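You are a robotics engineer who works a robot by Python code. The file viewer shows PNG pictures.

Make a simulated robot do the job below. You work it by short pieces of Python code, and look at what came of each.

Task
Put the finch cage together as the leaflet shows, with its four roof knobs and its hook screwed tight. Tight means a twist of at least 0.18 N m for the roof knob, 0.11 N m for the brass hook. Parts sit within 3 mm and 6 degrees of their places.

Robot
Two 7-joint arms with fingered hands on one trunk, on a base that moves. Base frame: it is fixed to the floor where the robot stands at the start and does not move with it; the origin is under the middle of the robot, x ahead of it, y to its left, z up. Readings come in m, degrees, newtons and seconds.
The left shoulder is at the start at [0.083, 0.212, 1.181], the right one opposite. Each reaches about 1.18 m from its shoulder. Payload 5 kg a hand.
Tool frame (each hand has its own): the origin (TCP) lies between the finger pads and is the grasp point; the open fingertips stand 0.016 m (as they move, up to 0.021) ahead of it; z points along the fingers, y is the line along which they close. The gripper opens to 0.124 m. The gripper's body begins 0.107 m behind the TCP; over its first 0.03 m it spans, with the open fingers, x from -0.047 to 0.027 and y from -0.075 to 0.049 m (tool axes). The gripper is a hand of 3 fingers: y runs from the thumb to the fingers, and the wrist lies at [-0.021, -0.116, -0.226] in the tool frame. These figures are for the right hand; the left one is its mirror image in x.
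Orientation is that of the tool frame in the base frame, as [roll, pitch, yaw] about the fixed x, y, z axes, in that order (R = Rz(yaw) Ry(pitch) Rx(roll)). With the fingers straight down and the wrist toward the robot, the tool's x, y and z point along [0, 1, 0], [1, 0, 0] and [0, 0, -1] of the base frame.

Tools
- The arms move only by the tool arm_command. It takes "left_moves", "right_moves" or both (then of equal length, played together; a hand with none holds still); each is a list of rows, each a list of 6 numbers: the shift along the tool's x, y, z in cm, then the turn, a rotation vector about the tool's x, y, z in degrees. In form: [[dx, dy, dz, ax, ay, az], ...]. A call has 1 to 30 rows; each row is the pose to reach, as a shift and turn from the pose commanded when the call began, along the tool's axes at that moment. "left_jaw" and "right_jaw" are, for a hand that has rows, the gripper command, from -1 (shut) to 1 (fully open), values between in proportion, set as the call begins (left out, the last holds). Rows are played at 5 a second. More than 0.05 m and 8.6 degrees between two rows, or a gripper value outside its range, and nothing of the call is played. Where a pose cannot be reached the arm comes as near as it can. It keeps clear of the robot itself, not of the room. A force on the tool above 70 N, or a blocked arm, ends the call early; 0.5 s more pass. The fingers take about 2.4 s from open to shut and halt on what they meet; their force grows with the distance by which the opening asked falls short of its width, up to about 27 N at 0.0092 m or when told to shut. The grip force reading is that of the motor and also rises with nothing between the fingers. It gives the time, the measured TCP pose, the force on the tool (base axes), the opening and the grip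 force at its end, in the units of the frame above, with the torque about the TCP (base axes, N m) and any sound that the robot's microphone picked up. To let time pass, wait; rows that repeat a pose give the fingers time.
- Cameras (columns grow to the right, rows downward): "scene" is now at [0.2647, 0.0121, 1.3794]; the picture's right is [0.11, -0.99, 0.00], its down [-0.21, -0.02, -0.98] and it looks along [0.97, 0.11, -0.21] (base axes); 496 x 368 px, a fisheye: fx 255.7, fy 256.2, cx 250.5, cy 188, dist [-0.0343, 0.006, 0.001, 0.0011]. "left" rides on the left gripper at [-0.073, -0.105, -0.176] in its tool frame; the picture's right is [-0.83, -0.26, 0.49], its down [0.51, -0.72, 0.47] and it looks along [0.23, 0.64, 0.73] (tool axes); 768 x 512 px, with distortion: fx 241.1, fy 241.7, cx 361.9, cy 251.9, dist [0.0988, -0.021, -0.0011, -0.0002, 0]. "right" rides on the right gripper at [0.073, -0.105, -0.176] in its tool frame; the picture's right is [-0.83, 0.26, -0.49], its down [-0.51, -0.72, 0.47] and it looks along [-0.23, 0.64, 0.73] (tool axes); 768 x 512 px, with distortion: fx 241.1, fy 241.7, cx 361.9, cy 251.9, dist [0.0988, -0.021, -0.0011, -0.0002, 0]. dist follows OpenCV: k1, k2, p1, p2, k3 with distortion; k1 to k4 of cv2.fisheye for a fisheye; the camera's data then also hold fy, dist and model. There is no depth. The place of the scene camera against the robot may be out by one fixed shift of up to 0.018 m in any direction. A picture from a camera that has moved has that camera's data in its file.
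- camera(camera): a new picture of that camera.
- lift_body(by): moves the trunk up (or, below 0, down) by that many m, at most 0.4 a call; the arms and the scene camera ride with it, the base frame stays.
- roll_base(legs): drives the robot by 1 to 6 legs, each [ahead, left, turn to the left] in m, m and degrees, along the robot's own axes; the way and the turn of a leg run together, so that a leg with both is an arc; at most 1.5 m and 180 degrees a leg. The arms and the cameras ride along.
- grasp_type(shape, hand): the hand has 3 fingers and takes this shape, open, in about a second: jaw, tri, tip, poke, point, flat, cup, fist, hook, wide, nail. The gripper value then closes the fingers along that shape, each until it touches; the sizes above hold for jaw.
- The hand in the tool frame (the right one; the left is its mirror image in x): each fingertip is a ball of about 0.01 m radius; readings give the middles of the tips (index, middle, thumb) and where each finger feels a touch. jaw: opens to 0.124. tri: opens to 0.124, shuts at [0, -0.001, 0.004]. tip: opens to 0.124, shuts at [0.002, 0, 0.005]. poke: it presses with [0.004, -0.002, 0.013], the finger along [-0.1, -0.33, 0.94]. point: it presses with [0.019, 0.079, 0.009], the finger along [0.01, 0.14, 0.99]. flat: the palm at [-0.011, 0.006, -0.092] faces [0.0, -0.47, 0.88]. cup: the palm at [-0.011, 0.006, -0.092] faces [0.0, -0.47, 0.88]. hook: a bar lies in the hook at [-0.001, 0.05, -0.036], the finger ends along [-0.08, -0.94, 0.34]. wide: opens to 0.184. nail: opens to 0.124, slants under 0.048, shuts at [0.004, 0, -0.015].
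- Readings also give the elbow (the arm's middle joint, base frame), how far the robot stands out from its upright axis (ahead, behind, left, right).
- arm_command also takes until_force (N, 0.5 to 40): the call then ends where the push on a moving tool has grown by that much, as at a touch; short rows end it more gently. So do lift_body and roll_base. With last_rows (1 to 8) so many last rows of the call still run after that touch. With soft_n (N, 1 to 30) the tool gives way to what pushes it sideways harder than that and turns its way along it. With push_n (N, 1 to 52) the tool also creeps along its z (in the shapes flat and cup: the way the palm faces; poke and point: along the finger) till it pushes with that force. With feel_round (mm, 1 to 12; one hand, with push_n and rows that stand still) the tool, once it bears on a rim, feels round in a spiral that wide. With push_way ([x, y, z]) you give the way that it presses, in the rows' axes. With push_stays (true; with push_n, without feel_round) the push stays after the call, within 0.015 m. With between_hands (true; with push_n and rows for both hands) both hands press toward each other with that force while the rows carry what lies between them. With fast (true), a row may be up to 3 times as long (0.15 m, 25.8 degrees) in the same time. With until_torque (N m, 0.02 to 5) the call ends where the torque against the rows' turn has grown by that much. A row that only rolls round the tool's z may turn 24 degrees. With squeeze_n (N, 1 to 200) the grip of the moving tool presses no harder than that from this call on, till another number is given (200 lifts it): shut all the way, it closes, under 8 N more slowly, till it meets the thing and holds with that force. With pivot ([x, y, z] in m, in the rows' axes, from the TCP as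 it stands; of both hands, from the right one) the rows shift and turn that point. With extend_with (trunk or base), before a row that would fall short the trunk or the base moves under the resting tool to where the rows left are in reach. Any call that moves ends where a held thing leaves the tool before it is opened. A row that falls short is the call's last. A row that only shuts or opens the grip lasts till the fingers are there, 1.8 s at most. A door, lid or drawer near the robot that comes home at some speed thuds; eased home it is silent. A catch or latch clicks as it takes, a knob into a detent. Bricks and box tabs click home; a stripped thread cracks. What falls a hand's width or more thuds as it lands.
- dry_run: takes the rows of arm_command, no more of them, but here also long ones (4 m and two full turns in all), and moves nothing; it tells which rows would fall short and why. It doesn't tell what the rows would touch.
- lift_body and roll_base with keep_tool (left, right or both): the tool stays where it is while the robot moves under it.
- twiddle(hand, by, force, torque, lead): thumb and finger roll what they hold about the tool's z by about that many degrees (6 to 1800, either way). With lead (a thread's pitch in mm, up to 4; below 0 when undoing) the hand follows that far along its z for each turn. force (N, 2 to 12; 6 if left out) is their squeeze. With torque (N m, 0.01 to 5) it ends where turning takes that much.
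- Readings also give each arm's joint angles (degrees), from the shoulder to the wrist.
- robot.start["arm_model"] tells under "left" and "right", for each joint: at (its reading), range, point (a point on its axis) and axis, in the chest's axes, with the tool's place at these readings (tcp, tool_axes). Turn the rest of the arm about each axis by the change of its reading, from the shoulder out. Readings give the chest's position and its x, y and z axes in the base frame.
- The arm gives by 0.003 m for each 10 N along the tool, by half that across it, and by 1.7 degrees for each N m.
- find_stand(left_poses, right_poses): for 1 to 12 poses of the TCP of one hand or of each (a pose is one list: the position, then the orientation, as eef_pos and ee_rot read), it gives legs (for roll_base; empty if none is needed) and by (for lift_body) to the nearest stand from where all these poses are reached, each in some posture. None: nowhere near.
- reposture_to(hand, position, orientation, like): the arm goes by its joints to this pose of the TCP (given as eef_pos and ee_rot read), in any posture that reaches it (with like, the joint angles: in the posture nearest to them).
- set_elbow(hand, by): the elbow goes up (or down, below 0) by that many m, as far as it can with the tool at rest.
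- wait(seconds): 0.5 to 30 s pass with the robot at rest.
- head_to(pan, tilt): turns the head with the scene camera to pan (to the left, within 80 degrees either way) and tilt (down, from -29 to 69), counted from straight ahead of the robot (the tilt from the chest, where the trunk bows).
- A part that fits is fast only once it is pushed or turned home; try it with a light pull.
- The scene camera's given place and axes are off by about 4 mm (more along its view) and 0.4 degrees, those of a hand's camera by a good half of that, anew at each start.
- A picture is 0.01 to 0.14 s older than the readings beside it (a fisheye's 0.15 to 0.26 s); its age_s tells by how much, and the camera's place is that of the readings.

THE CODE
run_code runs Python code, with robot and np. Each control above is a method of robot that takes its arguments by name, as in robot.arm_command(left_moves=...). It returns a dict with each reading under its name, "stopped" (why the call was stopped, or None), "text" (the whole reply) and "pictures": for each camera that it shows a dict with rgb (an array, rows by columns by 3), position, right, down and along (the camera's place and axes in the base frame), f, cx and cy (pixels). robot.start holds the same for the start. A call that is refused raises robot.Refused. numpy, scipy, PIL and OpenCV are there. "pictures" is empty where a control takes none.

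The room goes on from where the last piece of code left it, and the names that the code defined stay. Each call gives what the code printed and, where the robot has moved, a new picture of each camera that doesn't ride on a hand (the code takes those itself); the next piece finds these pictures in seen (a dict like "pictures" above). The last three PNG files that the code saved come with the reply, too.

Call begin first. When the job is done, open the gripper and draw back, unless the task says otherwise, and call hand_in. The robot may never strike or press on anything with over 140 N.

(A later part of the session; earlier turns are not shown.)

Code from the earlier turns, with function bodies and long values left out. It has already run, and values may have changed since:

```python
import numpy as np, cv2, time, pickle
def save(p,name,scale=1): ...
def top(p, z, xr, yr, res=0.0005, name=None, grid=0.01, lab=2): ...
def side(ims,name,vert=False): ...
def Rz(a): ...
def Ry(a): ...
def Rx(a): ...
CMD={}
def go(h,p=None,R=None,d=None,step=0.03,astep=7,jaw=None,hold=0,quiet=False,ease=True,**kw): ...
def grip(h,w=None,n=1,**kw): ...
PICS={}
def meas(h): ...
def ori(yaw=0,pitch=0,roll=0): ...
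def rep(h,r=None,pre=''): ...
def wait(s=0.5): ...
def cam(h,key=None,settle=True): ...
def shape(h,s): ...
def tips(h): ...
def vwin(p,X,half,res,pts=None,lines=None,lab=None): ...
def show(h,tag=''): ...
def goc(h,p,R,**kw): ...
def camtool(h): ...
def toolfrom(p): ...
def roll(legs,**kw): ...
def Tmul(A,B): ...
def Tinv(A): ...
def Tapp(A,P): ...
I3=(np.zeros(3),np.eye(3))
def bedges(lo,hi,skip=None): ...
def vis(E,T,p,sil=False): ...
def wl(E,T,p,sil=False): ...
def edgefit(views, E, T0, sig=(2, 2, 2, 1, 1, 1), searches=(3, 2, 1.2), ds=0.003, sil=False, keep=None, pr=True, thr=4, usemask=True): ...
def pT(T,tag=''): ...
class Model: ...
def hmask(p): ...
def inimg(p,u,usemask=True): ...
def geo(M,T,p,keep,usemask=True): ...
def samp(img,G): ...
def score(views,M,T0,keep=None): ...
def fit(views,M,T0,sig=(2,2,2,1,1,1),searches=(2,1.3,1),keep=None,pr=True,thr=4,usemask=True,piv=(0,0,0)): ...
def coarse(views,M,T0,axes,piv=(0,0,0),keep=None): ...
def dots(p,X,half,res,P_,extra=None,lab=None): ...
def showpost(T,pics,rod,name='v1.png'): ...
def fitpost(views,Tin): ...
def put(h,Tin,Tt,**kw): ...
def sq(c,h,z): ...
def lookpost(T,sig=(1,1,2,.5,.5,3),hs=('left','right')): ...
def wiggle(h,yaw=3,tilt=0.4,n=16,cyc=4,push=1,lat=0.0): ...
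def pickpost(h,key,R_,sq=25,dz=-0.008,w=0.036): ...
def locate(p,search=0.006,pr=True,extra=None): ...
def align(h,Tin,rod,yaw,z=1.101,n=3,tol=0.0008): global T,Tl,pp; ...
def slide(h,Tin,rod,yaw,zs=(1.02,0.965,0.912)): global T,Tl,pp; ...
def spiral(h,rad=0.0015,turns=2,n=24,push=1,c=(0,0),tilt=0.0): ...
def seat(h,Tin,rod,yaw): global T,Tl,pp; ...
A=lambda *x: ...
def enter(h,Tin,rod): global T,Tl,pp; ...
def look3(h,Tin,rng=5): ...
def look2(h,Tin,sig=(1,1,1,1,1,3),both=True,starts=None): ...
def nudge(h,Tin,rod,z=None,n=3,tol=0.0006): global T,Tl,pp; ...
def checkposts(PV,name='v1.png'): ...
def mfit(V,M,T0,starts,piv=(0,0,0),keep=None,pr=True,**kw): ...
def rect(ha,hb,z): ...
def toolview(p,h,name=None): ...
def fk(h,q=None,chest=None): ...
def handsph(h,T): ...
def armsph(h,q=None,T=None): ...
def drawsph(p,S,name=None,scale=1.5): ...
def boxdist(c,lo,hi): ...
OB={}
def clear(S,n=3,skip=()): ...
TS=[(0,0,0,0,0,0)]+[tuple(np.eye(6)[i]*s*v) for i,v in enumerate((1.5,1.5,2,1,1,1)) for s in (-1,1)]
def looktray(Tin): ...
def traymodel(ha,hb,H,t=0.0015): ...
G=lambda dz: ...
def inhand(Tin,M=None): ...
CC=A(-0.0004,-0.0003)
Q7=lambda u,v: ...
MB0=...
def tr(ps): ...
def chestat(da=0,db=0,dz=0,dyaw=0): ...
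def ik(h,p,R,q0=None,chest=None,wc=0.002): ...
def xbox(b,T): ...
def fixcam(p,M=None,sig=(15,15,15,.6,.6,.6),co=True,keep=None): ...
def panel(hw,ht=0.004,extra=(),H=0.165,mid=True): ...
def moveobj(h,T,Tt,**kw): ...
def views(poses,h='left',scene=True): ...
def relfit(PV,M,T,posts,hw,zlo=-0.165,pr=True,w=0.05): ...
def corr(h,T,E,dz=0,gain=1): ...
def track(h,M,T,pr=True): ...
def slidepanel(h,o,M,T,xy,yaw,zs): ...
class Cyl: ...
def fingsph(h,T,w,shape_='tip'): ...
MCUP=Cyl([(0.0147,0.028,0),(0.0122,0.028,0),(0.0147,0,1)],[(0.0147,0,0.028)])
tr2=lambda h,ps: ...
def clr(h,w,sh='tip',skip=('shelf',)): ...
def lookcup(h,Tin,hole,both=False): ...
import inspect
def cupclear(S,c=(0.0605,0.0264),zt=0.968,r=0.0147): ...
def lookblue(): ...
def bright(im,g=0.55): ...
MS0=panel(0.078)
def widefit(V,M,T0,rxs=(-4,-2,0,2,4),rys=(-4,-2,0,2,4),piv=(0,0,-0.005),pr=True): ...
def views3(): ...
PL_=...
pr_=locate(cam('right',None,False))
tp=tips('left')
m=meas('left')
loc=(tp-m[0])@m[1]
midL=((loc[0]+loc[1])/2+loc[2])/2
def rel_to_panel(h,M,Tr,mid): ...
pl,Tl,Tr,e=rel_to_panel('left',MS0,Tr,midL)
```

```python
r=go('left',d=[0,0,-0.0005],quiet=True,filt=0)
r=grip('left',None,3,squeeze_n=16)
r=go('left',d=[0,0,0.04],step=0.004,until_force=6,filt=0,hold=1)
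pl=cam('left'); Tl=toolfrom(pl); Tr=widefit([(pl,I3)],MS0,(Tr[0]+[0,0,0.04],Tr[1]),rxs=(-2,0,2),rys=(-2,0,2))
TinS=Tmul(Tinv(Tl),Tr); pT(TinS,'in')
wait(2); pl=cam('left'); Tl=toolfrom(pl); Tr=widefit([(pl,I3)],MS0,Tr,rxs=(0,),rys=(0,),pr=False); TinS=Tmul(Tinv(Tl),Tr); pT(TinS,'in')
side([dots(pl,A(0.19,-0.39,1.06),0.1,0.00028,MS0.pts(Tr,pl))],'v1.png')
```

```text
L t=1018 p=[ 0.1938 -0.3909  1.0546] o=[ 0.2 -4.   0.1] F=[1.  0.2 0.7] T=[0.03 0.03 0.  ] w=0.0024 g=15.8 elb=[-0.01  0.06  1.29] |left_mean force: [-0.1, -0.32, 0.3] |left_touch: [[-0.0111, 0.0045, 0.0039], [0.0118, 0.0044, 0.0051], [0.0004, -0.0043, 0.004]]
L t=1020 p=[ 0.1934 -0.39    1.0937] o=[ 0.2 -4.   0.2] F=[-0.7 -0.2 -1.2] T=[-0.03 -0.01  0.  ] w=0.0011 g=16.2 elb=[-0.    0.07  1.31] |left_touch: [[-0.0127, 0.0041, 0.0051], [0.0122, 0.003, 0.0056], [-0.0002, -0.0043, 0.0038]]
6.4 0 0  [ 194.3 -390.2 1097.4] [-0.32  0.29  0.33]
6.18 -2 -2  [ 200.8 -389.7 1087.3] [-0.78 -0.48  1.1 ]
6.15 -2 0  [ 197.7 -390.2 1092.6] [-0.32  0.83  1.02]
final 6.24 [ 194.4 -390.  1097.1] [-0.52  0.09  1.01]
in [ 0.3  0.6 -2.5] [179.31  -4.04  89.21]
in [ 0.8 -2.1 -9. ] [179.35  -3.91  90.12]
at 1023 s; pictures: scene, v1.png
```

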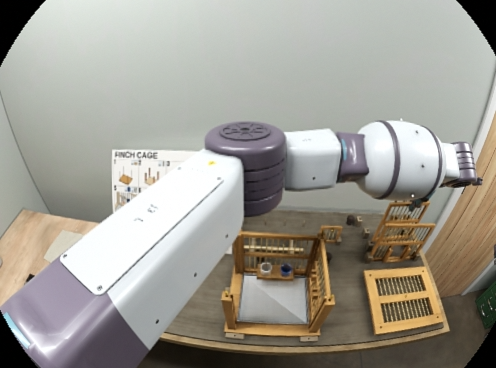

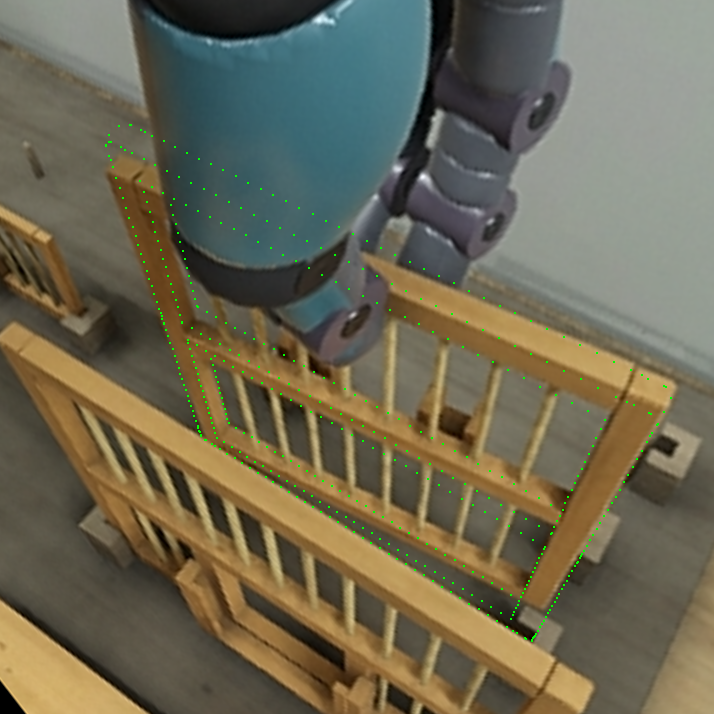

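```python
def widefit3(V,M,T0,rxs,rys,rzs,piv=(0,0,-0.005),n=8,sig=(1,1,1,2,2,2)):
    c=[]
    for rx in rxs:
        for ry in rys:
            for rz in rzs:
                R1=T0[1]@Rz(rz)@Rx(rx)@Ry(ry); T1=(Tapp(T0,piv)-R1@np.array(piv),R1); c.append((score(V,M,T1),(rx,ry,rz),T1))
    c.sort(key=lambda x:-x[0]); best=[]
    for s_,k,T1 in c[:n]:
        T1=fit(V,M,T1,sig=sig,piv=piv,pr=False); best.append((score(V,M,T1),k,T1))
    best.sort(key=lambda x:-x[0])
    for s_,k,T1 in best[:3]: print(round(s_,2),k,end=' '); pT(T1,'')
    return best[0][2]
import time; t0=time.time()
ps=cam('scene',None,False); fixcam(ps,sig=(3,3,3,.3,.3,.3),co=False)
T0=(Tapp(Tl,(0,0,-0.001)),np.eye(3))
Tr=widefit3([(pl,I3),(ps,I3)],MS0,T0,range(-6,7,2),range(-10,11,2),range(-6,7,2)); print(time.time()-t0)
pT(Tmul(Tinv(Tl),Tr),'in')
side([dots(pl,A(0.19,-0.39,1.06),0.1,0.00033,MS0.pts(Tr,pl)),dots(ps,A(0.19,-0.39,1.02),0.12,0.0004,MS0.pts(Tr,ps))],'v1.png'); r=wait(0.5); rep('left',r); print(r['left_fingertips'])
```

```text
fit n [(1002, 1093)] med px 0.27 d [ 0.67  0.05 -0.82] [-0.04 -0.34 -0.02]
13.02 (0, -2, 6)  [ 194.7 -389.9 1093.6] [-0.06 -2.2   5.36]
13.01 (0, -2, 4)  [ 194.5 -390.  1094.1] [-0.05 -2.23  5.27]
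12.08 (-4, -2, 2)  [ 196.4 -390.  1090.9] [-3.84 -2.05  3.39]
3.0277671813964844
in [0.4 0.7 1. ] [-179.92   -1.74   84.86]
L t=1024 p=[ 0.1935 -0.39    1.0937] o=[ 0.2 -4.   0.2] F=[-0.1  0.7 -0.2] T=[ 0.01 -0.02 -0.02] w=0.001 g=16.2 elb=[-0.    0.07  1.31] |left_mean force: [-0.16, 0.14, -0.25] |left_touch: [[-0.0132, 0.0042, 0.0062], [0.0112, 0.0018, 0.0055], [0.0009, -0.0049, 0.0042]]
[[-0.0125, 0.0106, 0.0051], [0.0108, 0.0096, 0.0058], [-0.0016, -0.0134, 0.0042]]
at 1024 s; pictures: scene, v1.png
```

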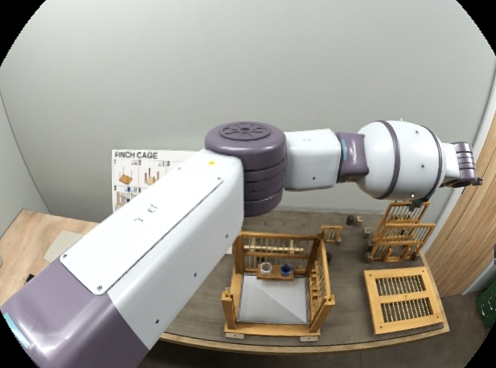

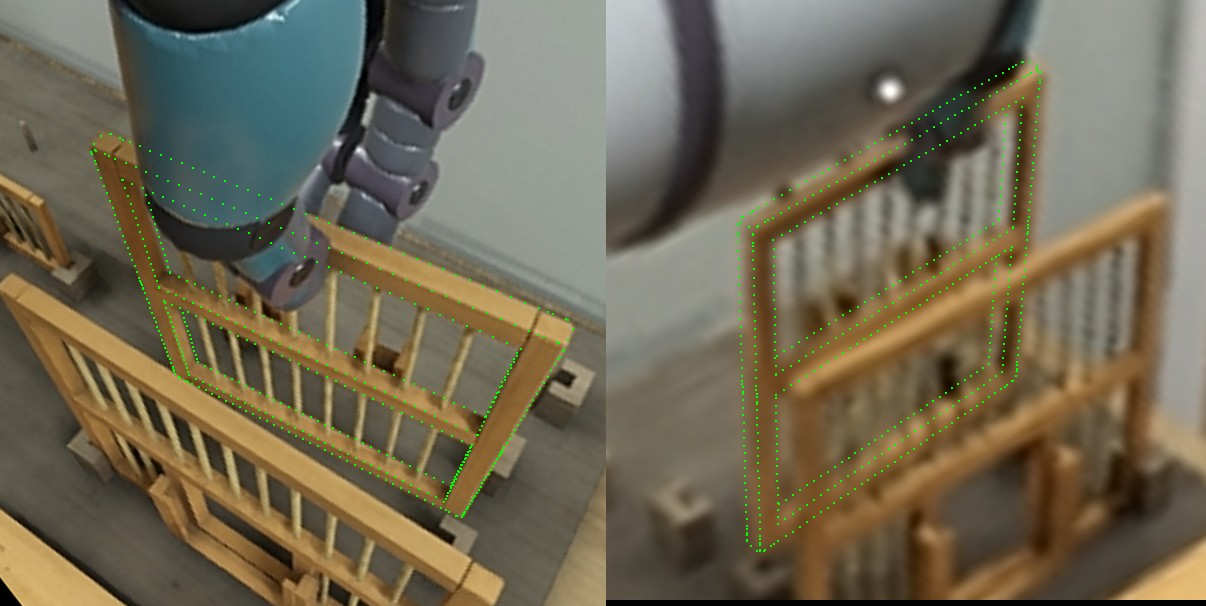

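```python
for i in range(2):
    r=wait(4); pl=cam('left',None,False); Tl=toolfrom(pl)
    Tr=widefit3([(pl,I3)],MS0,Tr,(-1,0,1),(-1,0,1),(-1,0,1),n=3,sig=(.3,.3,.5,2,2,2)); TinS=Tmul(Tinv(Tl),Tr); pT(TinS,'in'); print(r['left_gripper_width'],r['left_touch'])
side([dots(pl,A(0.19,-0.39,1.06),0.1,0.00028,MS0.pts(Tr,pl))],'v1.png')
```

```text
7.02 (0, -1, -1)  [ 193.7 -390.2 1094.9] [ 0.24 -3.36  5.08]
7.02 (1, -1, 0)  [ 193.7 -390.2 1094.9] [ 0.25 -3.36  5.09]
7.02 (0, -1, 0)  [ 193.7 -390.2 1094.9] [ 0.25 -3.35  5.09]
in [ 0.1 -0.3 -0.4] [-179.64   -0.58   85.14]
0.0011 [[-0.0131, 0.0042, 0.0045], [0.0103, 0.002, 0.0053], [0.0004, -0.0052, 0.0033]]
7.07 (1, 0, 1)  [ 193.4 -390.4 1095.2] [ 1.99 -4.08  6.5 ]
7.07 (1, -1, 1)  [ 193.4 -390.4 1095.2] [ 1.97 -4.08  6.49]
5.93 (0, -1, 0)  [ 194.8 -388.7 1092.5] [-0.88 -3.96  5.23]
in [-0.1 -0.5 -0.7] [-177.79    0.14   83.72]
0.0018 [[-0.0128, 0.0033, 0.0055], [0.0136, 0.0009, 0.0047], [-0.0007, -0.0046, 0.0036]]
at 1032 s; pictures: scene, v1.png
```

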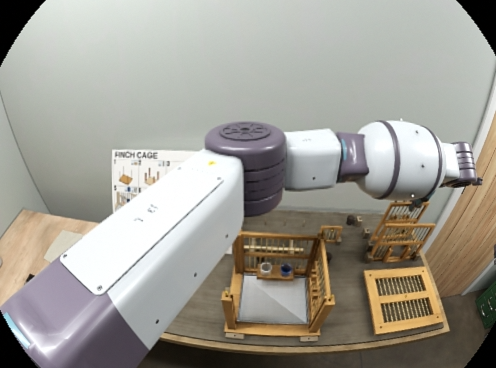

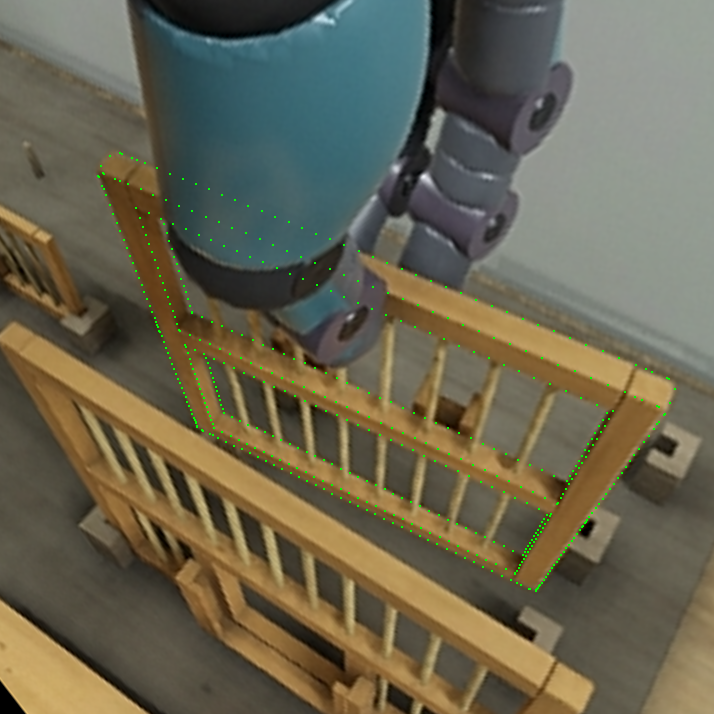

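```python
grip('left',None,1,squeeze_n=12)
for i in range(3):
    r=wait(3); pl=cam('left',None,False); Tl=toolfrom(pl)
    Tr=widefit3([(pl,I3)],MS0,Tr,(-1,0,1),(-1,0,1),(-1,0,1),n=1,sig=(.5,.5,.7,2,2,2)); TinS=Tmul(Tinv(Tl),Tr); pT(TinS,'in'); print(r['left_gripper_width'],r['left_grip_force'],r['left_touch'])
side([dots(pl,A(0.19,-0.39,1.06),0.1,0.00028,MS0.pts(Tr,pl))],'v1.png')
```

```text
L t=1033 p=[ 0.1935 -0.39    1.0937] o=[ 0.2 -4.   0.2] F=[ 0.6 -0.1 -0.7] T=[-0.02 -0.04 -0.02] w=0.0014 g=12.4 elb=[-0.    0.07  1.31] |left_mean force: [-0.12, -0.19, -0.36] |left_touch: [[-0.0124, 0.0045, 0.0049], [0.0118, 0.0011, 0.0032], [-0.0002, -0.0061, 0.0041]]
7.14 (0, 0, -1)  [ 193.1 -390.5 1095.2] [ 1.65 -4.37  5.54]
in [-0.1 -0.8 -0.8] [-178.2     0.43   84.68]
0.0016 11.6 [[-0.0131, 0.004, 0.0049], [0.012, 0.0015, 0.0037], [-0.0002, -0.0045, 0.0046]]
7.34 (0, -1, -1)  [ 192.9 -390.4 1095.1] [ 1.16 -5.23  4.52]
in [-0.1 -1.  -0.6] [-178.75    1.29   85.7 ]
0.0007 11.8 [[-0.0121, 0.004, 0.0053], [0.0109, 0.0017, 0.0043], [-0.0003, -0.0056, 0.0047]]
7.27 (0, 0, 0)  [ 193.2 -390.5 1095.2] [ 1.15 -4.78  4.48]
in [-0.2 -0.8 -0.7] [-178.76    0.84   85.74]
0.0012 11.6 [[-0.0123, 0.0041, 0.0056], [0.0111, 0.0018, 0.0042], [0.0002, -0.0039, 0.0039]]
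at 1042 s; pictures: scene, v1.png
```

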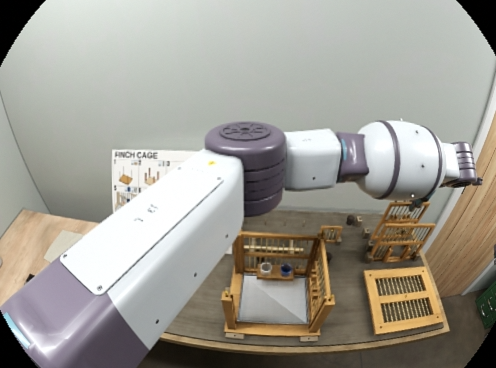

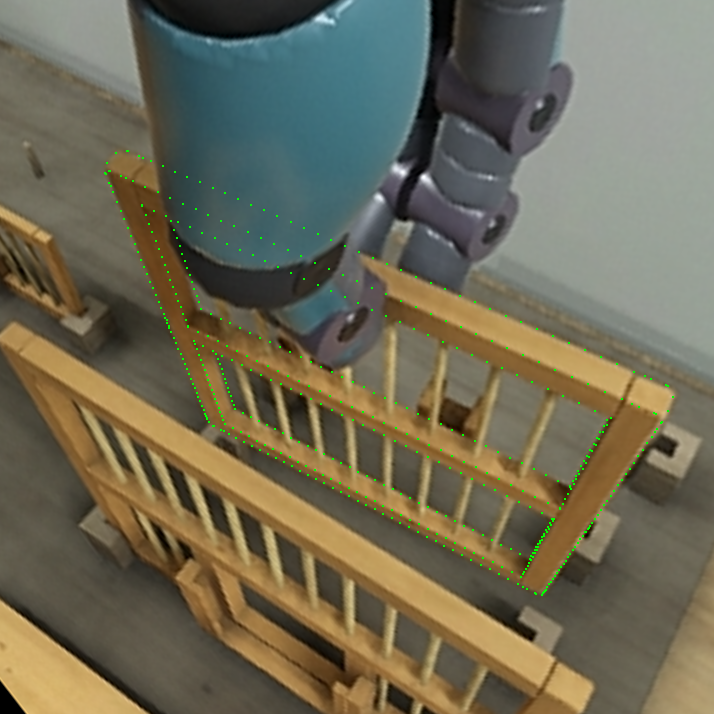

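```python
P_=[Tmul((A(0.193,-0.39,1.105),np.eye(3)),Tinv(TinS)),Tmul((A(0.193,-0.385,1.28),np.eye(3)),Tinv(TinS)),Tmul((A(0.1,-0.15,1.285),Rz(-45)),Tinv(TinS)),Tmul((A(CC[0],0.1+CC[1],1.285),Rz(-90)),Tinv(TinS))]
tr2('left',P_)
go('left',*P_[0],step=0.005,astep=1.5,quiet=True)
go('left',*P_[1],step=0.02,quiet=True)
go('left',*P_[2],step=0.025,astep=5,quiet=True)
go('left',*P_[3],step=0.025,astep=5)
PRv=[(A(-0.03,-0.3,1.17),ori(65,15)),(A(0.09,-0.07,1.14),ori(70,15))]
tr2('right',PRv)
go('right',*PRv[0],quiet=True); go('right',*PRv[1])
PV=views3(); V=[(p,I3) for p in PV]; Tl=toolfrom(PV[0])
T=widefit3(V,MS0,Tmul(Tl,TinS),(-3,-1.5,0,1.5,3),(-3,-1.5,0,1.5,3),(-3,-1.5,0,1.5,3),n=5,sig=(2,2,2,2,2,2)); pT(Tmul(Tinv(Tl),T),'in')
side([dots(p,A(0,0.1,1.17),0.125,0.0005,MS0.pts(T,p)) for p in PV],'v1.png')
```

```text
every row is in reach
L t=1052 p=[0.0012 0.0989 1.2838] o=[ -1.4   0.7 -94.2] F=[-0.6 -0.  -2.2] T=[-0.01 -0.05  0.02] w=0.001 g=12.2 elb=[-0.14  0.59  1.35] |left_touch: [[-0.0126, 0.0045, 0.0046], [0.0106, 0.0024, 0.0049], [-0.0002, -0.0048, 0.0036]]
every row is in reach
R t=1058 p=[ 0.0891 -0.0684  1.1404] o=[ -0.2 -14.8  69.9] F=[0.1 0.6 0.7] T=[-0.06 -0.01  0.03] w=0.0255 g=0.1 elb=[-0.19 -0.6   1.39]
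20.8 (0, 0, 0)  [   1.2  100.6 1284.5] [ -0.24   0.51 -89.01]
20.79 (0, 0, 1.5)  [   1.1  100.6 1284.5] [ -0.21   0.51 -88.96]
20.71 (0, 1.5, 0)  [   1.2  100.5 1284.4] [ -0.18   0.61 -89.1 ]
in [ 0.6 -1.  -0.7] [-179.04    0.52   85.1 ]
at 1058 s; pictures: scene, v1.png
```

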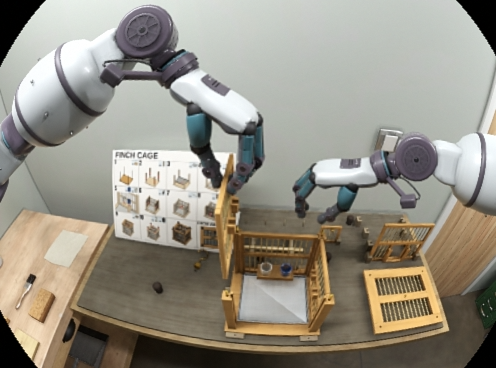

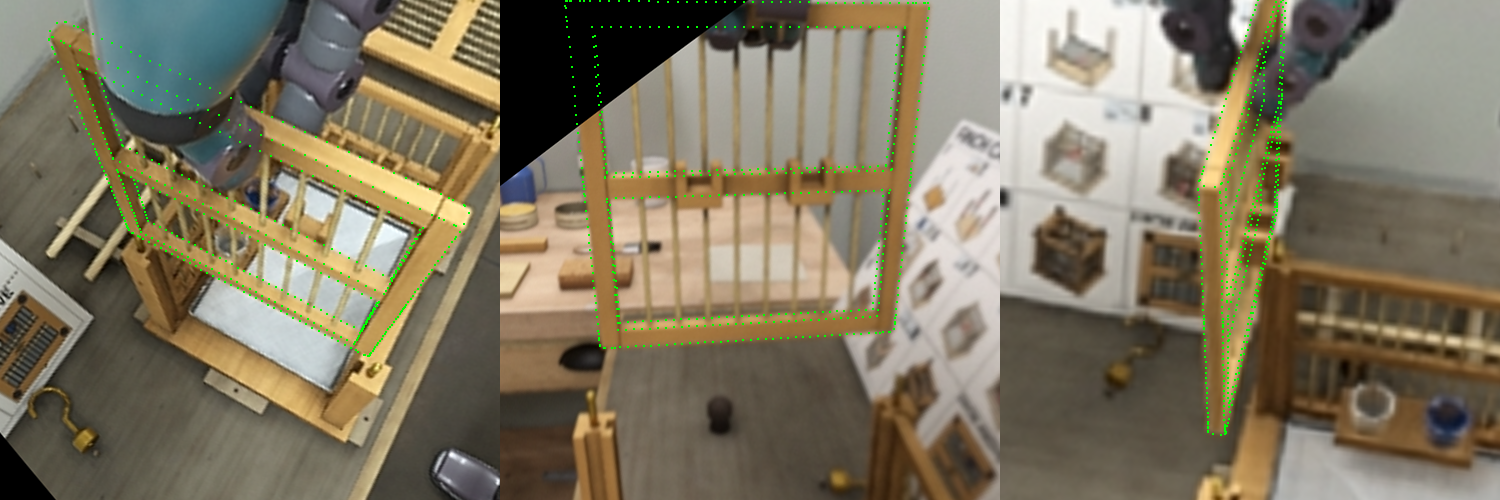

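```python
Tt=(A(CC[0],0.1+CC[1],1.264),Rz(-90)); moveobj('left',T,Tt,step=0.006,astep=1,hold=1,quiet=True)
PV=views3(); T=widefit3([(p,I3) for p in PV],MS0,Tt,(-1,0,1),(-1,0,1),(-1,0,1),n=2,sig=(2,2,2,2,2,2))
Tt=(A(CC[0],0.1+CC[1],1.2395),Rz(-90)); moveobj('left',T,Tt,step=0.004,until_force=2,hold=1)
PV=views3(); T=widefit3([(p,I3) for p in PV],MS0,Tt,(-1,0,1),(-1,0,1),(-1,0,1),n=2,sig=(2,2,2,2,2,2))
T,E=relfit(PV,MS0,T,['FL','BL'],0.078)
```

```text
20.05 (0, 0, 0)  [  -1.4   99.4 1264.2] [  0.22   0.16 -90.24]
20.05 (0, 0, -1)  [  -1.4   99.4 1264.3] [  0.22   0.16 -90.25]
L t=1062 p=[0.0005 0.0986 1.2369] o=[ -1.2   0.1 -95.2] F=[-0.8  0.3 -0.3] T=[ 0.01 -0.    0.01] w=0.001 g=12.0 elb=[-0.15  0.59  1.33] |left_touch: [[-0.013, 0.0039, 0.0052], [0.011, 0.0023, 0.005], [0.0001, -0.0049, 0.0041]]
19.98 (0, 0, 0)  [   0.    99.6 1239.1] [ -0.08  -0.04 -90.11]
19.98 (0, 0, -1)  [   0.    99.5 1239.1] [ -0.08  -0.04 -90.11]
fit n [(816, 881)] med px 0.25 d [-0.    0.03  0.1 ] [-0.02  0.02 -0.01]
fit n [(922, 1076)] med px 0.25 d [-0.    0.    0.02] [ 0.    0.01 -0.  ]
fit n [(1038, 1093)] med px 0.26 d [0.28 0.12 0.76] [ 0.   -0.36  0.19]
score 19.96 fit n [(502, 505), (526, 563), (510, 562)] med px 0.26 d [ 0.01  0.03 -0.  ] [0.03 0.   0.  ]
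panel [  -0.    99.4 1239.1] [ -0.07  -0.01 -90.15]
FL post top [ -85.4   99.  1071. ] corner [ -78.2   99.6 1074.2] across -0.43  gap to groove floor 1.14  above 3.1
BL post top [  84.4   99.8 1069.4] corner [  77.8   99.2 1074. ] across 0.64  gap to groove floor 0.57  above 4.6
at 1063 s; pictures: scene, v1.png
```

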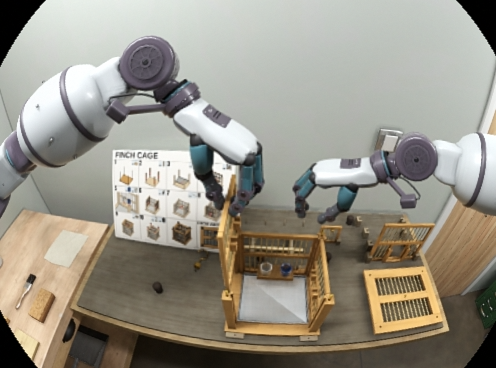

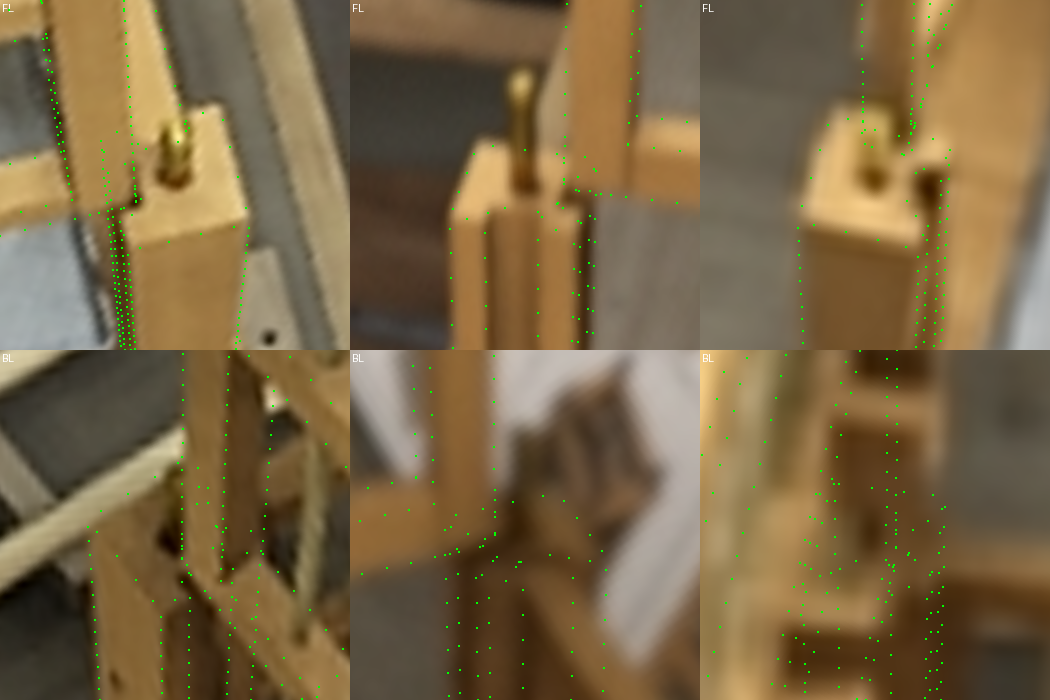

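```python
T=corr('left',T,E,dz=-0.001)
PV=views3(); T,E=relfit(PV,MS0,T,['FL','BL'],0.078)
T=corr('left',T,E,gain=0.7)
p0=CMD['left'][0].copy()
r=go('left',d=[0,0,-0.012],step=0.0007,until_force=1.5,filt=0,ease=False)
T=(T[0]+CMD['left'][0]-p0,T[1])
PV=views3(); T,E=relfit(PV,MS0,T,['FL','BL'],0.078)
```

```text
corr [-0.29  0.11  0.  ] 0.36
fit n [(825, 887)] med px 0.23 d [0.01 0.03 0.21] [-0.01 -0.01 -0.  ]
fit n [(933, 1076)] med px 0.26 d [-0.   -0.   -0.05] [ 0.    0.01 -0.  ]
fit n [(1029, 1093)] med px 0.27 d [0.09 0.07 0.09] [ 0.03 -0.08  0.04]
score 20.37 fit n [(500, 507), (517, 563), (497, 561)] med px 0.27 d [-0.02 -0.12  0.01] [ 0.   -0.    0.03]
panel [  -0.7   99.5 1239. ] [ -0.06  -0.04 -89.63]
FL post top [ -85.4   99.  1071.1] corner [ -78.9   98.9 1074.1] across 0.32  gap to groove floor 0.46  above 3.0
BL post top [  84.4   99.8 1069.9] corner [  77.1   99.9 1073.9] across -0.08  gap to groove floor 1.34  above 4.1
corr [ 0.44  0.12 -0.  ] -0.13
L t=1068 p=[-0.0001  0.0979  1.2255] o=[ -1.1   0.1 -94.6] F=[-0.1 -0.4 -0.4] T=[-0.02  0.    0.03] w=0.001 g=11.9 elb=[-0.15  0.59  1.32] |left_touch: [[-0.0127, 0.0036, 0.0049], [0.0111, 0.0015, 0.0055], [0.0007, -0.0048, 0.0039]]
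fit n [(810, 863)] med px 0.25 d [-0.01  0.01  0.09] [-0.01  0.02 -0.01]
fit n [(937, 1076)] med px 0.25 d [ 0.02 -0.03 -0.02] [0.01 0.01 0.  ]
fit n [(998, 1093)] med px 0.25 d [ 0.06 -0.02 -0.12] [-0.02 -0.02 -0.02]
score 19.66 fit n [(503, 506), (516, 581), (498, 563)] med px 0.25 d [0.01 0.07 0.  ] [-0.01  0.   -0.02]
panel [   0.6  100.7 1225.9] [ -0.42  -0.36 -89.5 ]
FL post top [ -85.4   98.9 1071.1] corner [ -78.6   98.9 1061.5] across 0.11  gap to groove floor 0.86  above -9.6
BL post top [  84.3  100.  1070.5] corner [  77.4  100.3 1060.4] across -0.34  gap to groove floor 0.82  above -10.1
at 1069 s; pictures: scene, v1.png
```

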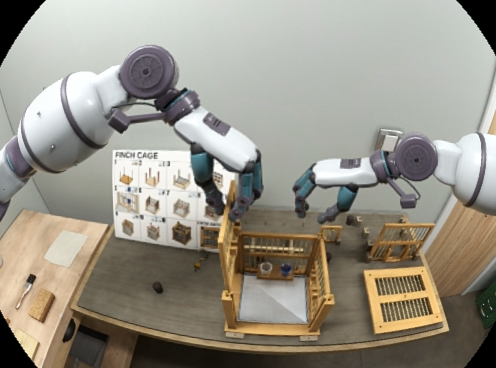

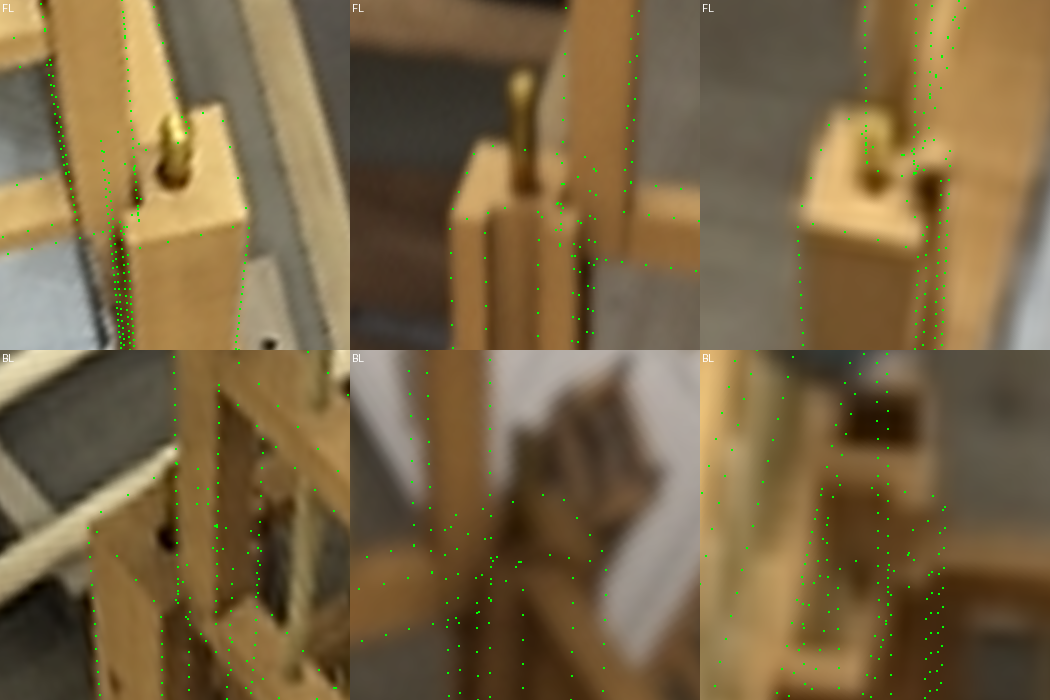

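```python
xyL=A(-0.0005,0.0996)
T,PV,r=slidepanel('left','right',MS0,T,xyL,-90,(1.18,1.13,1.08,1.062))
pT(T,'panel'); r=wait(1); rep('left',r)
save(cam('right'),'r.png',1.5)
```

```text
L t=1072 p=[0.0001 0.0975 1.1806] o=[ -1.1   0.  -94.8] F=[-0.2  0.7 -1.1] T=[-0.01  0.01 -0.02] w=0.001 g=12.2 elb=[-0.16  0.6   1.31] |left_touch: [[-0.0129, 0.0043, 0.005], [0.0111, 0.002, 0.0041], [0.0, -0.0053, 0.0036]]
panel [  -0.7   99.2 1180.4] [  0.14   0.38 -89.65]
L t=1075 p=[-0.0002  0.0986  1.1292] o=[ -1.2   0.  -94.8] F=[ 0.   0.1 -0.3] T=[-0.02 -0.02 -0.04] w=0.001 g=11.3 elb=[-0.16  0.6   1.29] |left_touch: [[-0.0129, 0.0038, 0.0049], [0.0112, 0.0018, 0.0039], [0.0001, -0.0048, 0.004]]
panel [  -0.3  100.4 1130.2] [  0.13  -0.04 -89.61]
L t=1079 p=[-0.0018  0.0982  1.0789] o=[ -1.1   0.  -94.8] F=[-0.1 -0.6 -0.8] T=[0.   0.01 0.02] w=0.001 g=11.1 elb=[-0.17  0.6   1.27] |left_touch: [[-0.0138, 0.0035, 0.0045], [0.0108, 0.001, 0.0037], [0.0001, -0.0056, 0.0037]]
panel [  -0.1   99.7 1079.9] [ -0.1   -0.02 -89.24]
L t=1082 p=[-0.0016  0.0954  1.0689] o=[ -1.1   0.1 -94.9] F=[-0.2  0.2  0.2] T=[ 0.02 -0.   -0.01] w=0.0 g=12.3 elb=[-0.18  0.6   1.27] STOP:stopped in row 10 (left hand): the force on the tool changed by as much as was asked; the commanded pose now lies on the row's line, as far along as the tool got |left_touch: [[-0.013, 0.0043, 0.0046], [0.0116, 0.0013, 0.0048], [0.0006, -0.0063, 0.0053]] |stopped in row 10 (left hand): the force on the tool changed by as much as was asked; the commanded pose now lies on the row's line, as far along as the tool got
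panel [   0.3   99.2 1070. ] [ -0.27  -0.39 -89.29]
panel [   0.3   99.2 1070. ] [ -0.27  -0.39 -89.29]
L t=1084 p=[-0.0017  0.0954  1.0689] o=[ -1.1   0.1 -94.9] F=[-0.   0.4  0.4] T=[ 0.02 -0.01 -0.01] w=0.0 g=12.1 elb=[-0.18  0.6   1.27] |left_mean force: [-0.37, 0.16, 0.61] |left_touch: [[-0.0135, 0.0041, 0.0054], [0.0116, 0.001, 0.0039], [-0.0004, -0.0059, 0.0045]]
at 1084 s; pictures: scene, r.png
```

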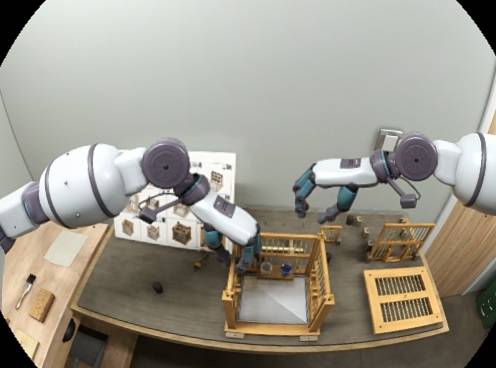

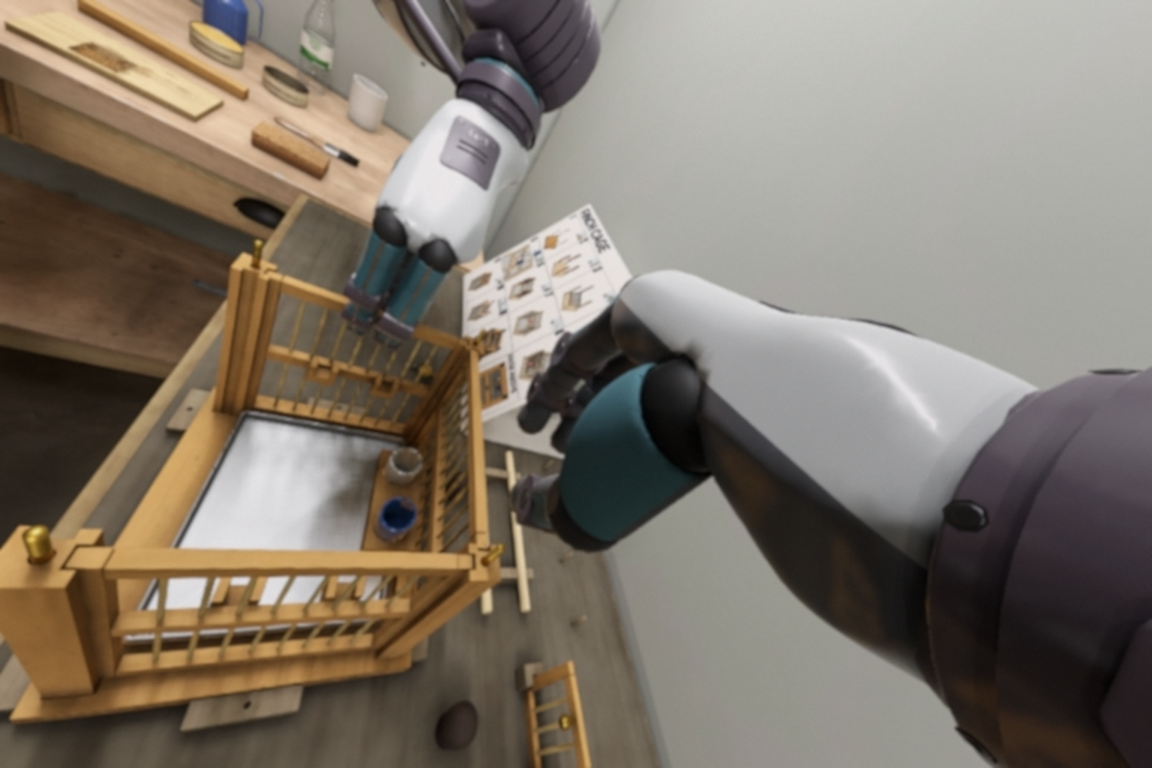

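```python
grip('left',0.024,2)
go('left',d=[0,0,0.04],step=0.008,until_force=4,quiet=True)
go('left',A(0.06,0.1,1.15),ori(-75,12),quiet=True)
OB['sideL']=((-0.079,0.0955,0.9),(0.079,0.104,1.069)); OB['brL']=((-0.037,0.0875,0.98),(0.037,0.096,1.0))
OB['rack']=((0.125,-0.49,0.89),(0.16,-0.295,1.058))
PV=views3(); V=[(p,I3) for p in PV]
TSL=fit(V,MS0,(A(0,0.0996,1.069),Rz(-90)),sig=(1,1,2,.5,.5,.5),piv=(0,0,-0.08)); pT(TSL,'left side')
TSR=fit(V,MS0,(A(0,-0.1002,1.069),Rz(90)),sig=(1,1,2,.5,.5,.5),piv=(0,0,-0.08)); pT(TSR,'right side')
TBK=fit(V,MB0,(A(0.0846,0,1.069),Rz(180)),sig=(1,1,2,.5,.5,.5),piv=(0,0,-0.08)); pT(TBK,'back')
side([dots(p,A(0,0,1.0),0.16,0.0005,np.vstack([MS0.pts(TSL,p),MS0.pts(TSR,p)])) for p in PV[:2]],'v1.png')
```

```text
L t=1086 p=[-0.0016  0.0953  1.0687] o=[ -1.1   0.1 -94.8] F=[-0.5  0.2  0.2] T=[ 0.02 -0.   -0.03] w=0.0242 g=0.1 elb=[-0.17  0.6   1.26] |left_mean force: [-0.01, 0.24, 0.4]
fit n [(551, 563), (463, 577), (428, 498)] med px 0.24 d [0.03 0.37 0.52] [ 0.03 -0.05  0.65]
left side [   0.3   99.6 1069.5] [  0.03  -0.05 -89.35]
fit n [(574, 577), (425, 557), (568, 580)] med px 0.26 d [0.27 1.11 0.46] [ 0.34 -0.05 -0.22]
right side [  -0.6 -100.  1069.5] [ 0.34 -0.05 89.78]
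fit n [(363, 377), (349, 393), (364, 388)] med px 0.26 d [-0.08  0.81 -0.56] [-0.15  0.14  0.16]
back [  84.5   -1.  1068.4] [  -0.15    0.14 -179.84]
at 1090 s; pictures: scene, v1.png
```

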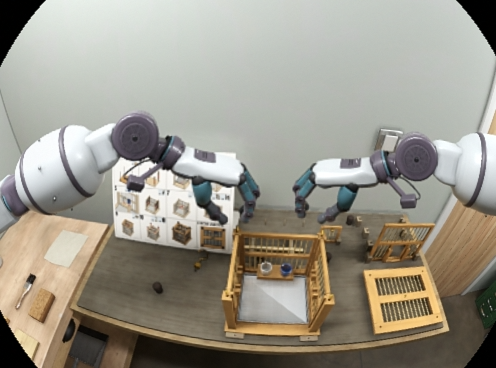

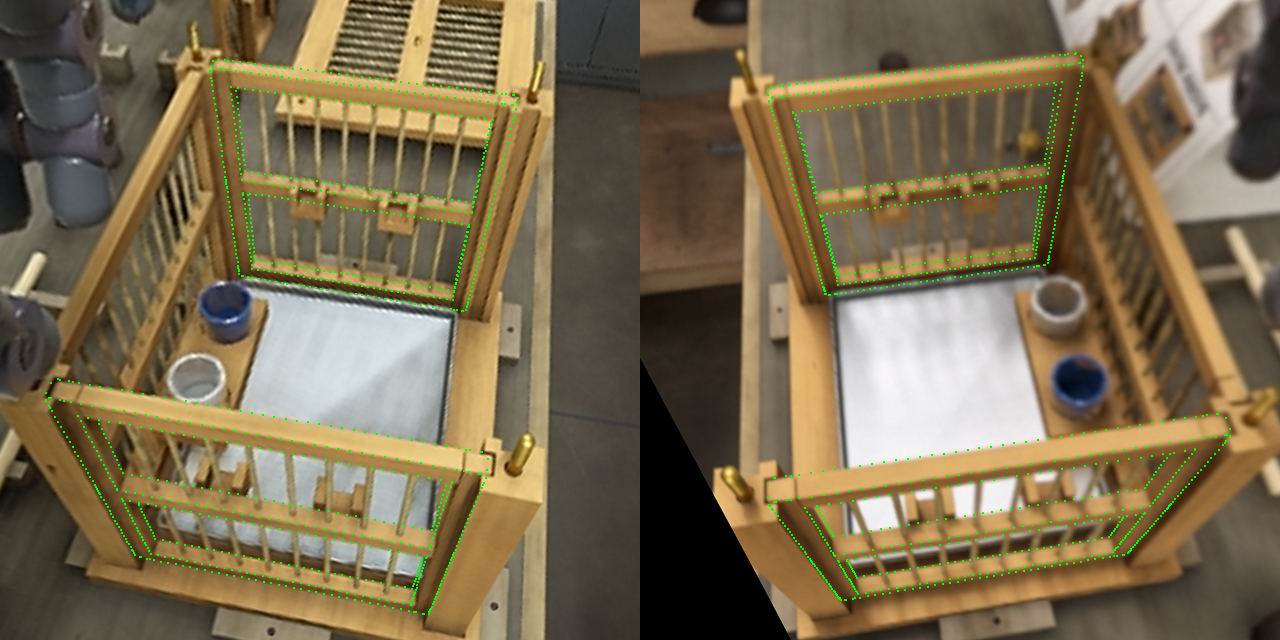

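```python
TL_=(A(0.27,0.06,1.12),ori(-80,8)); TR_=(A(0.27,-0.1,1.12),ori(80,8))
for h,T_ in (('left',TL_),('right',TR_)):
    q=ik(h,*T_); print(h,np.round(q[0]),clear(armsph(h,q[0],T_)+fingsph(h,T_,0.024,'tri'),3)); tr2(h,[T_])
TL_=(A(0.22,0.03,1.14),ori(-70,8))
for h,T_ in (('left',TL_),):
    q=ik(h,*T_); print(h,np.round(q[0]),clear(armsph(h,q[0],T_)+fingsph(h,T_,0.024,'tri'),3)); tr2(h,[T_])
```

```text
left [ 81.  36. -61.  86.  99. -68. -38.] [(0.015, 27, 'leaf8'), (0.015, 28, 'leaf7'), (0.015, 29, 'leaf7')]
every row is in reach
right [ 85.  43. -68.  86. 107. -65. -45.] [(0.055, 0, 'wall'), (0.057, 5, 'wall'), (0.058, 7, 'wall')]
every row is in reach
left [ 83.  40. -65. 100.  89. -61. -16.] [(0.075, 29, 'leaf7'), (0.077, 28, 'leaf7'), (0.077, 29, 'leaf6')]
every row is in reach
at 1090 s; pictures: scene
```

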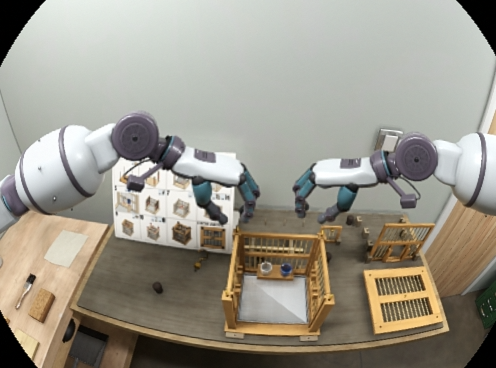

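```python
go('right',A(0.22,-0.12,1.14),ori(75,8),quiet=True)
go('left',A(0.22,0.05,1.14),ori(-75,8),quiet=True)
PV=views3(); PICS['p1'],PICS['p2'],PICS['p3']=PV
a=top(PV[0],0.917,(0.12,0.26),(-0.12,0.14),0.00035); b=top(PV[1],0.917,(0.12,0.26),(-0.12,0.14),0.00035)
side([a,b],'v1.png',True)
side([vwin(p,A(0.19,0.01,0.91),0.11,0.00033)[0] for p in PV[:2]],'v2.png')
```

```text
at 1095 s; pictures: scene, v1.png, v2.png
```

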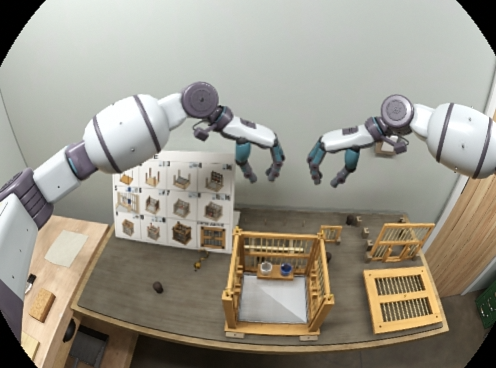

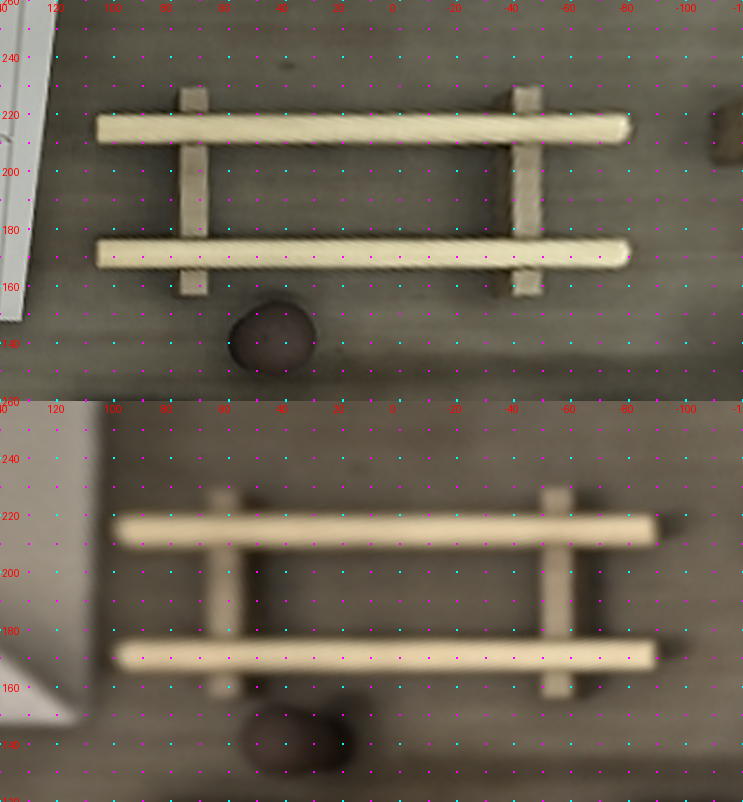

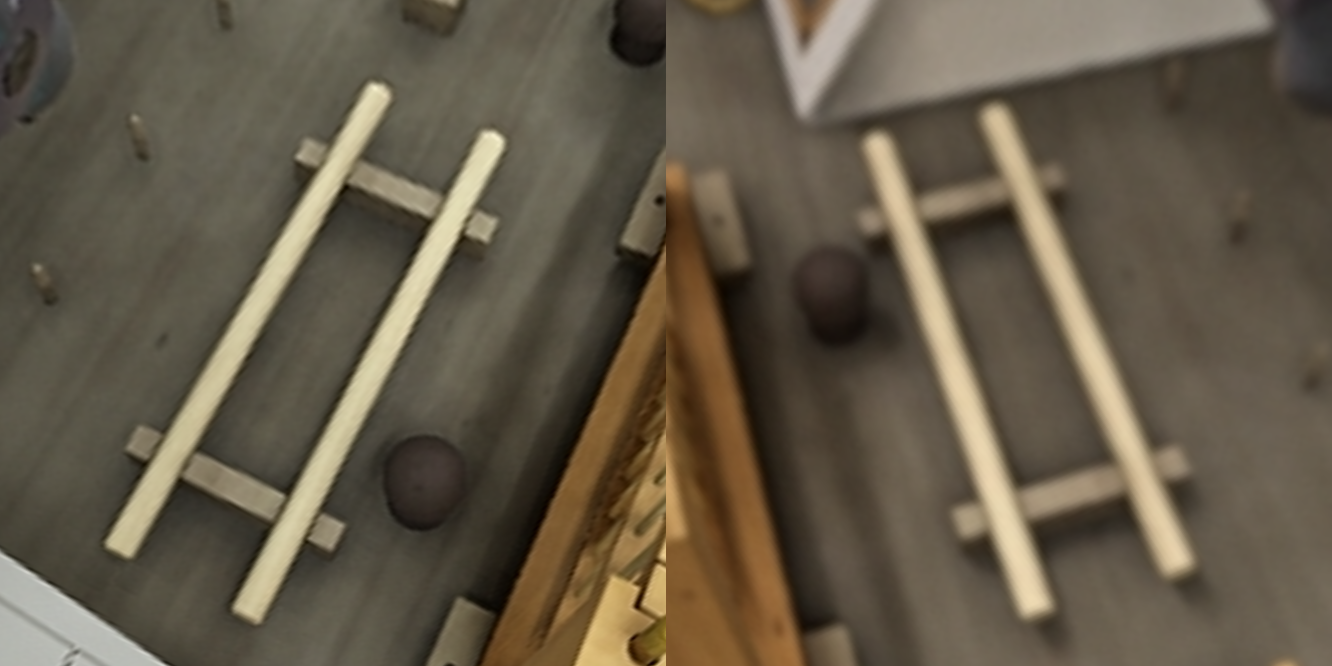

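```python
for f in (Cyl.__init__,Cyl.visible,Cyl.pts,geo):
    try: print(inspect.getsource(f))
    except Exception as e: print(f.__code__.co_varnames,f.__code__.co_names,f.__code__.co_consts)
print(MCUP.P[[0,59,60,119,120,179,180,-1]] if len(MCUP.P)>181 else MCUP.P[::20]); print(len(MCUP.P), MCUP.K if np.ndim(MCUP.K)==0 else MCUP.K[::20])
```

```text
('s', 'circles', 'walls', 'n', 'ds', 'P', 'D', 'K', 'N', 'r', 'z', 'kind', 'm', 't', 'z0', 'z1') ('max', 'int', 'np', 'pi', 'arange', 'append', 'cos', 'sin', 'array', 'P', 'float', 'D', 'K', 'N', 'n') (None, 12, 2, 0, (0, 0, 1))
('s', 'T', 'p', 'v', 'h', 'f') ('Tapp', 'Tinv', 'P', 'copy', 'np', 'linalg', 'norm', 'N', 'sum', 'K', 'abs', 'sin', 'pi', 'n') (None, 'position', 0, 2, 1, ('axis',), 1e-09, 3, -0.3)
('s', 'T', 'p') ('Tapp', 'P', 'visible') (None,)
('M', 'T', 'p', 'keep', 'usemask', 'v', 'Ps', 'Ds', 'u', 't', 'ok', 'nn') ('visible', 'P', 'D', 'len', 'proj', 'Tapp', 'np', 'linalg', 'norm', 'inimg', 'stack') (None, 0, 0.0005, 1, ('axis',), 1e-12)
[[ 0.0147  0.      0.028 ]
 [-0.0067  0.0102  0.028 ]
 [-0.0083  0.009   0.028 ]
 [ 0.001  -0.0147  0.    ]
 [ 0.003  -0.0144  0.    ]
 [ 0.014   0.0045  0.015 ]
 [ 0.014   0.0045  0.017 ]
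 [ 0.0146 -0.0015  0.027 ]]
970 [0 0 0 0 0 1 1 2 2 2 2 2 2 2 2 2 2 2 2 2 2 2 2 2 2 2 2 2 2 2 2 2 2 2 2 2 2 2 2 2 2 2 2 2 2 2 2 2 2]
at 1095 s; pictures: none, as the robot has not moved
```

```python
RD=Rx(-90)  # local z -> +b
print(RD@A(0,0,1))
V=[(p,I3) for p in PV[:2]]
def dowel(L,r=0.005): return Cyl([(r,L/2,0),(r,-L/2,0)],[(r,-L/2,L/2)],n=60,ds=0.004)
def dends(T,L): return np.array([Tapp(T,(0,0,-L/2)),Tapp(T,(0,0,L/2))])
for L in (0.186,0.187,0.188,0.189,0.190,0.191):
    M=dowel(L); T=mfit(V,M,(A(0.215,0.008,0.906),RD),TS[:7],sig=(2,2,2,1,1,.01),pr=False,usemask=False); print(L,round(score(V,M,T,lambda X:np.abs(X[:,2])>L/2-0.001),2),np.round(dends(T,L)*1000,1).tolist())
```

```text
[0. 1. 0.]
0.186 17.54 [[217.3, -81.7, 907.7], [217.8, 104.3, 905.3]]
0.187 18.28 [[217.1, -82.6, 908.2], [217.9, 104.3, 905.1]]
0.188 17.59 [[217.7, -83.6, 906.2], [217.8, 104.4, 905.6]]
0.189 18.32 [[218.5, -85.0, 902.7], [217.8, 104.0, 905.7]]
0.19 18.55 [[218.4, -85.6, 903.1], [217.8, 104.4, 905.5]]
0.191 18.55 [[218.5, -86.2, 902.7], [217.9, 104.8, 905.1]]
at 1095 s; pictures: none, as the robot has not moved
```

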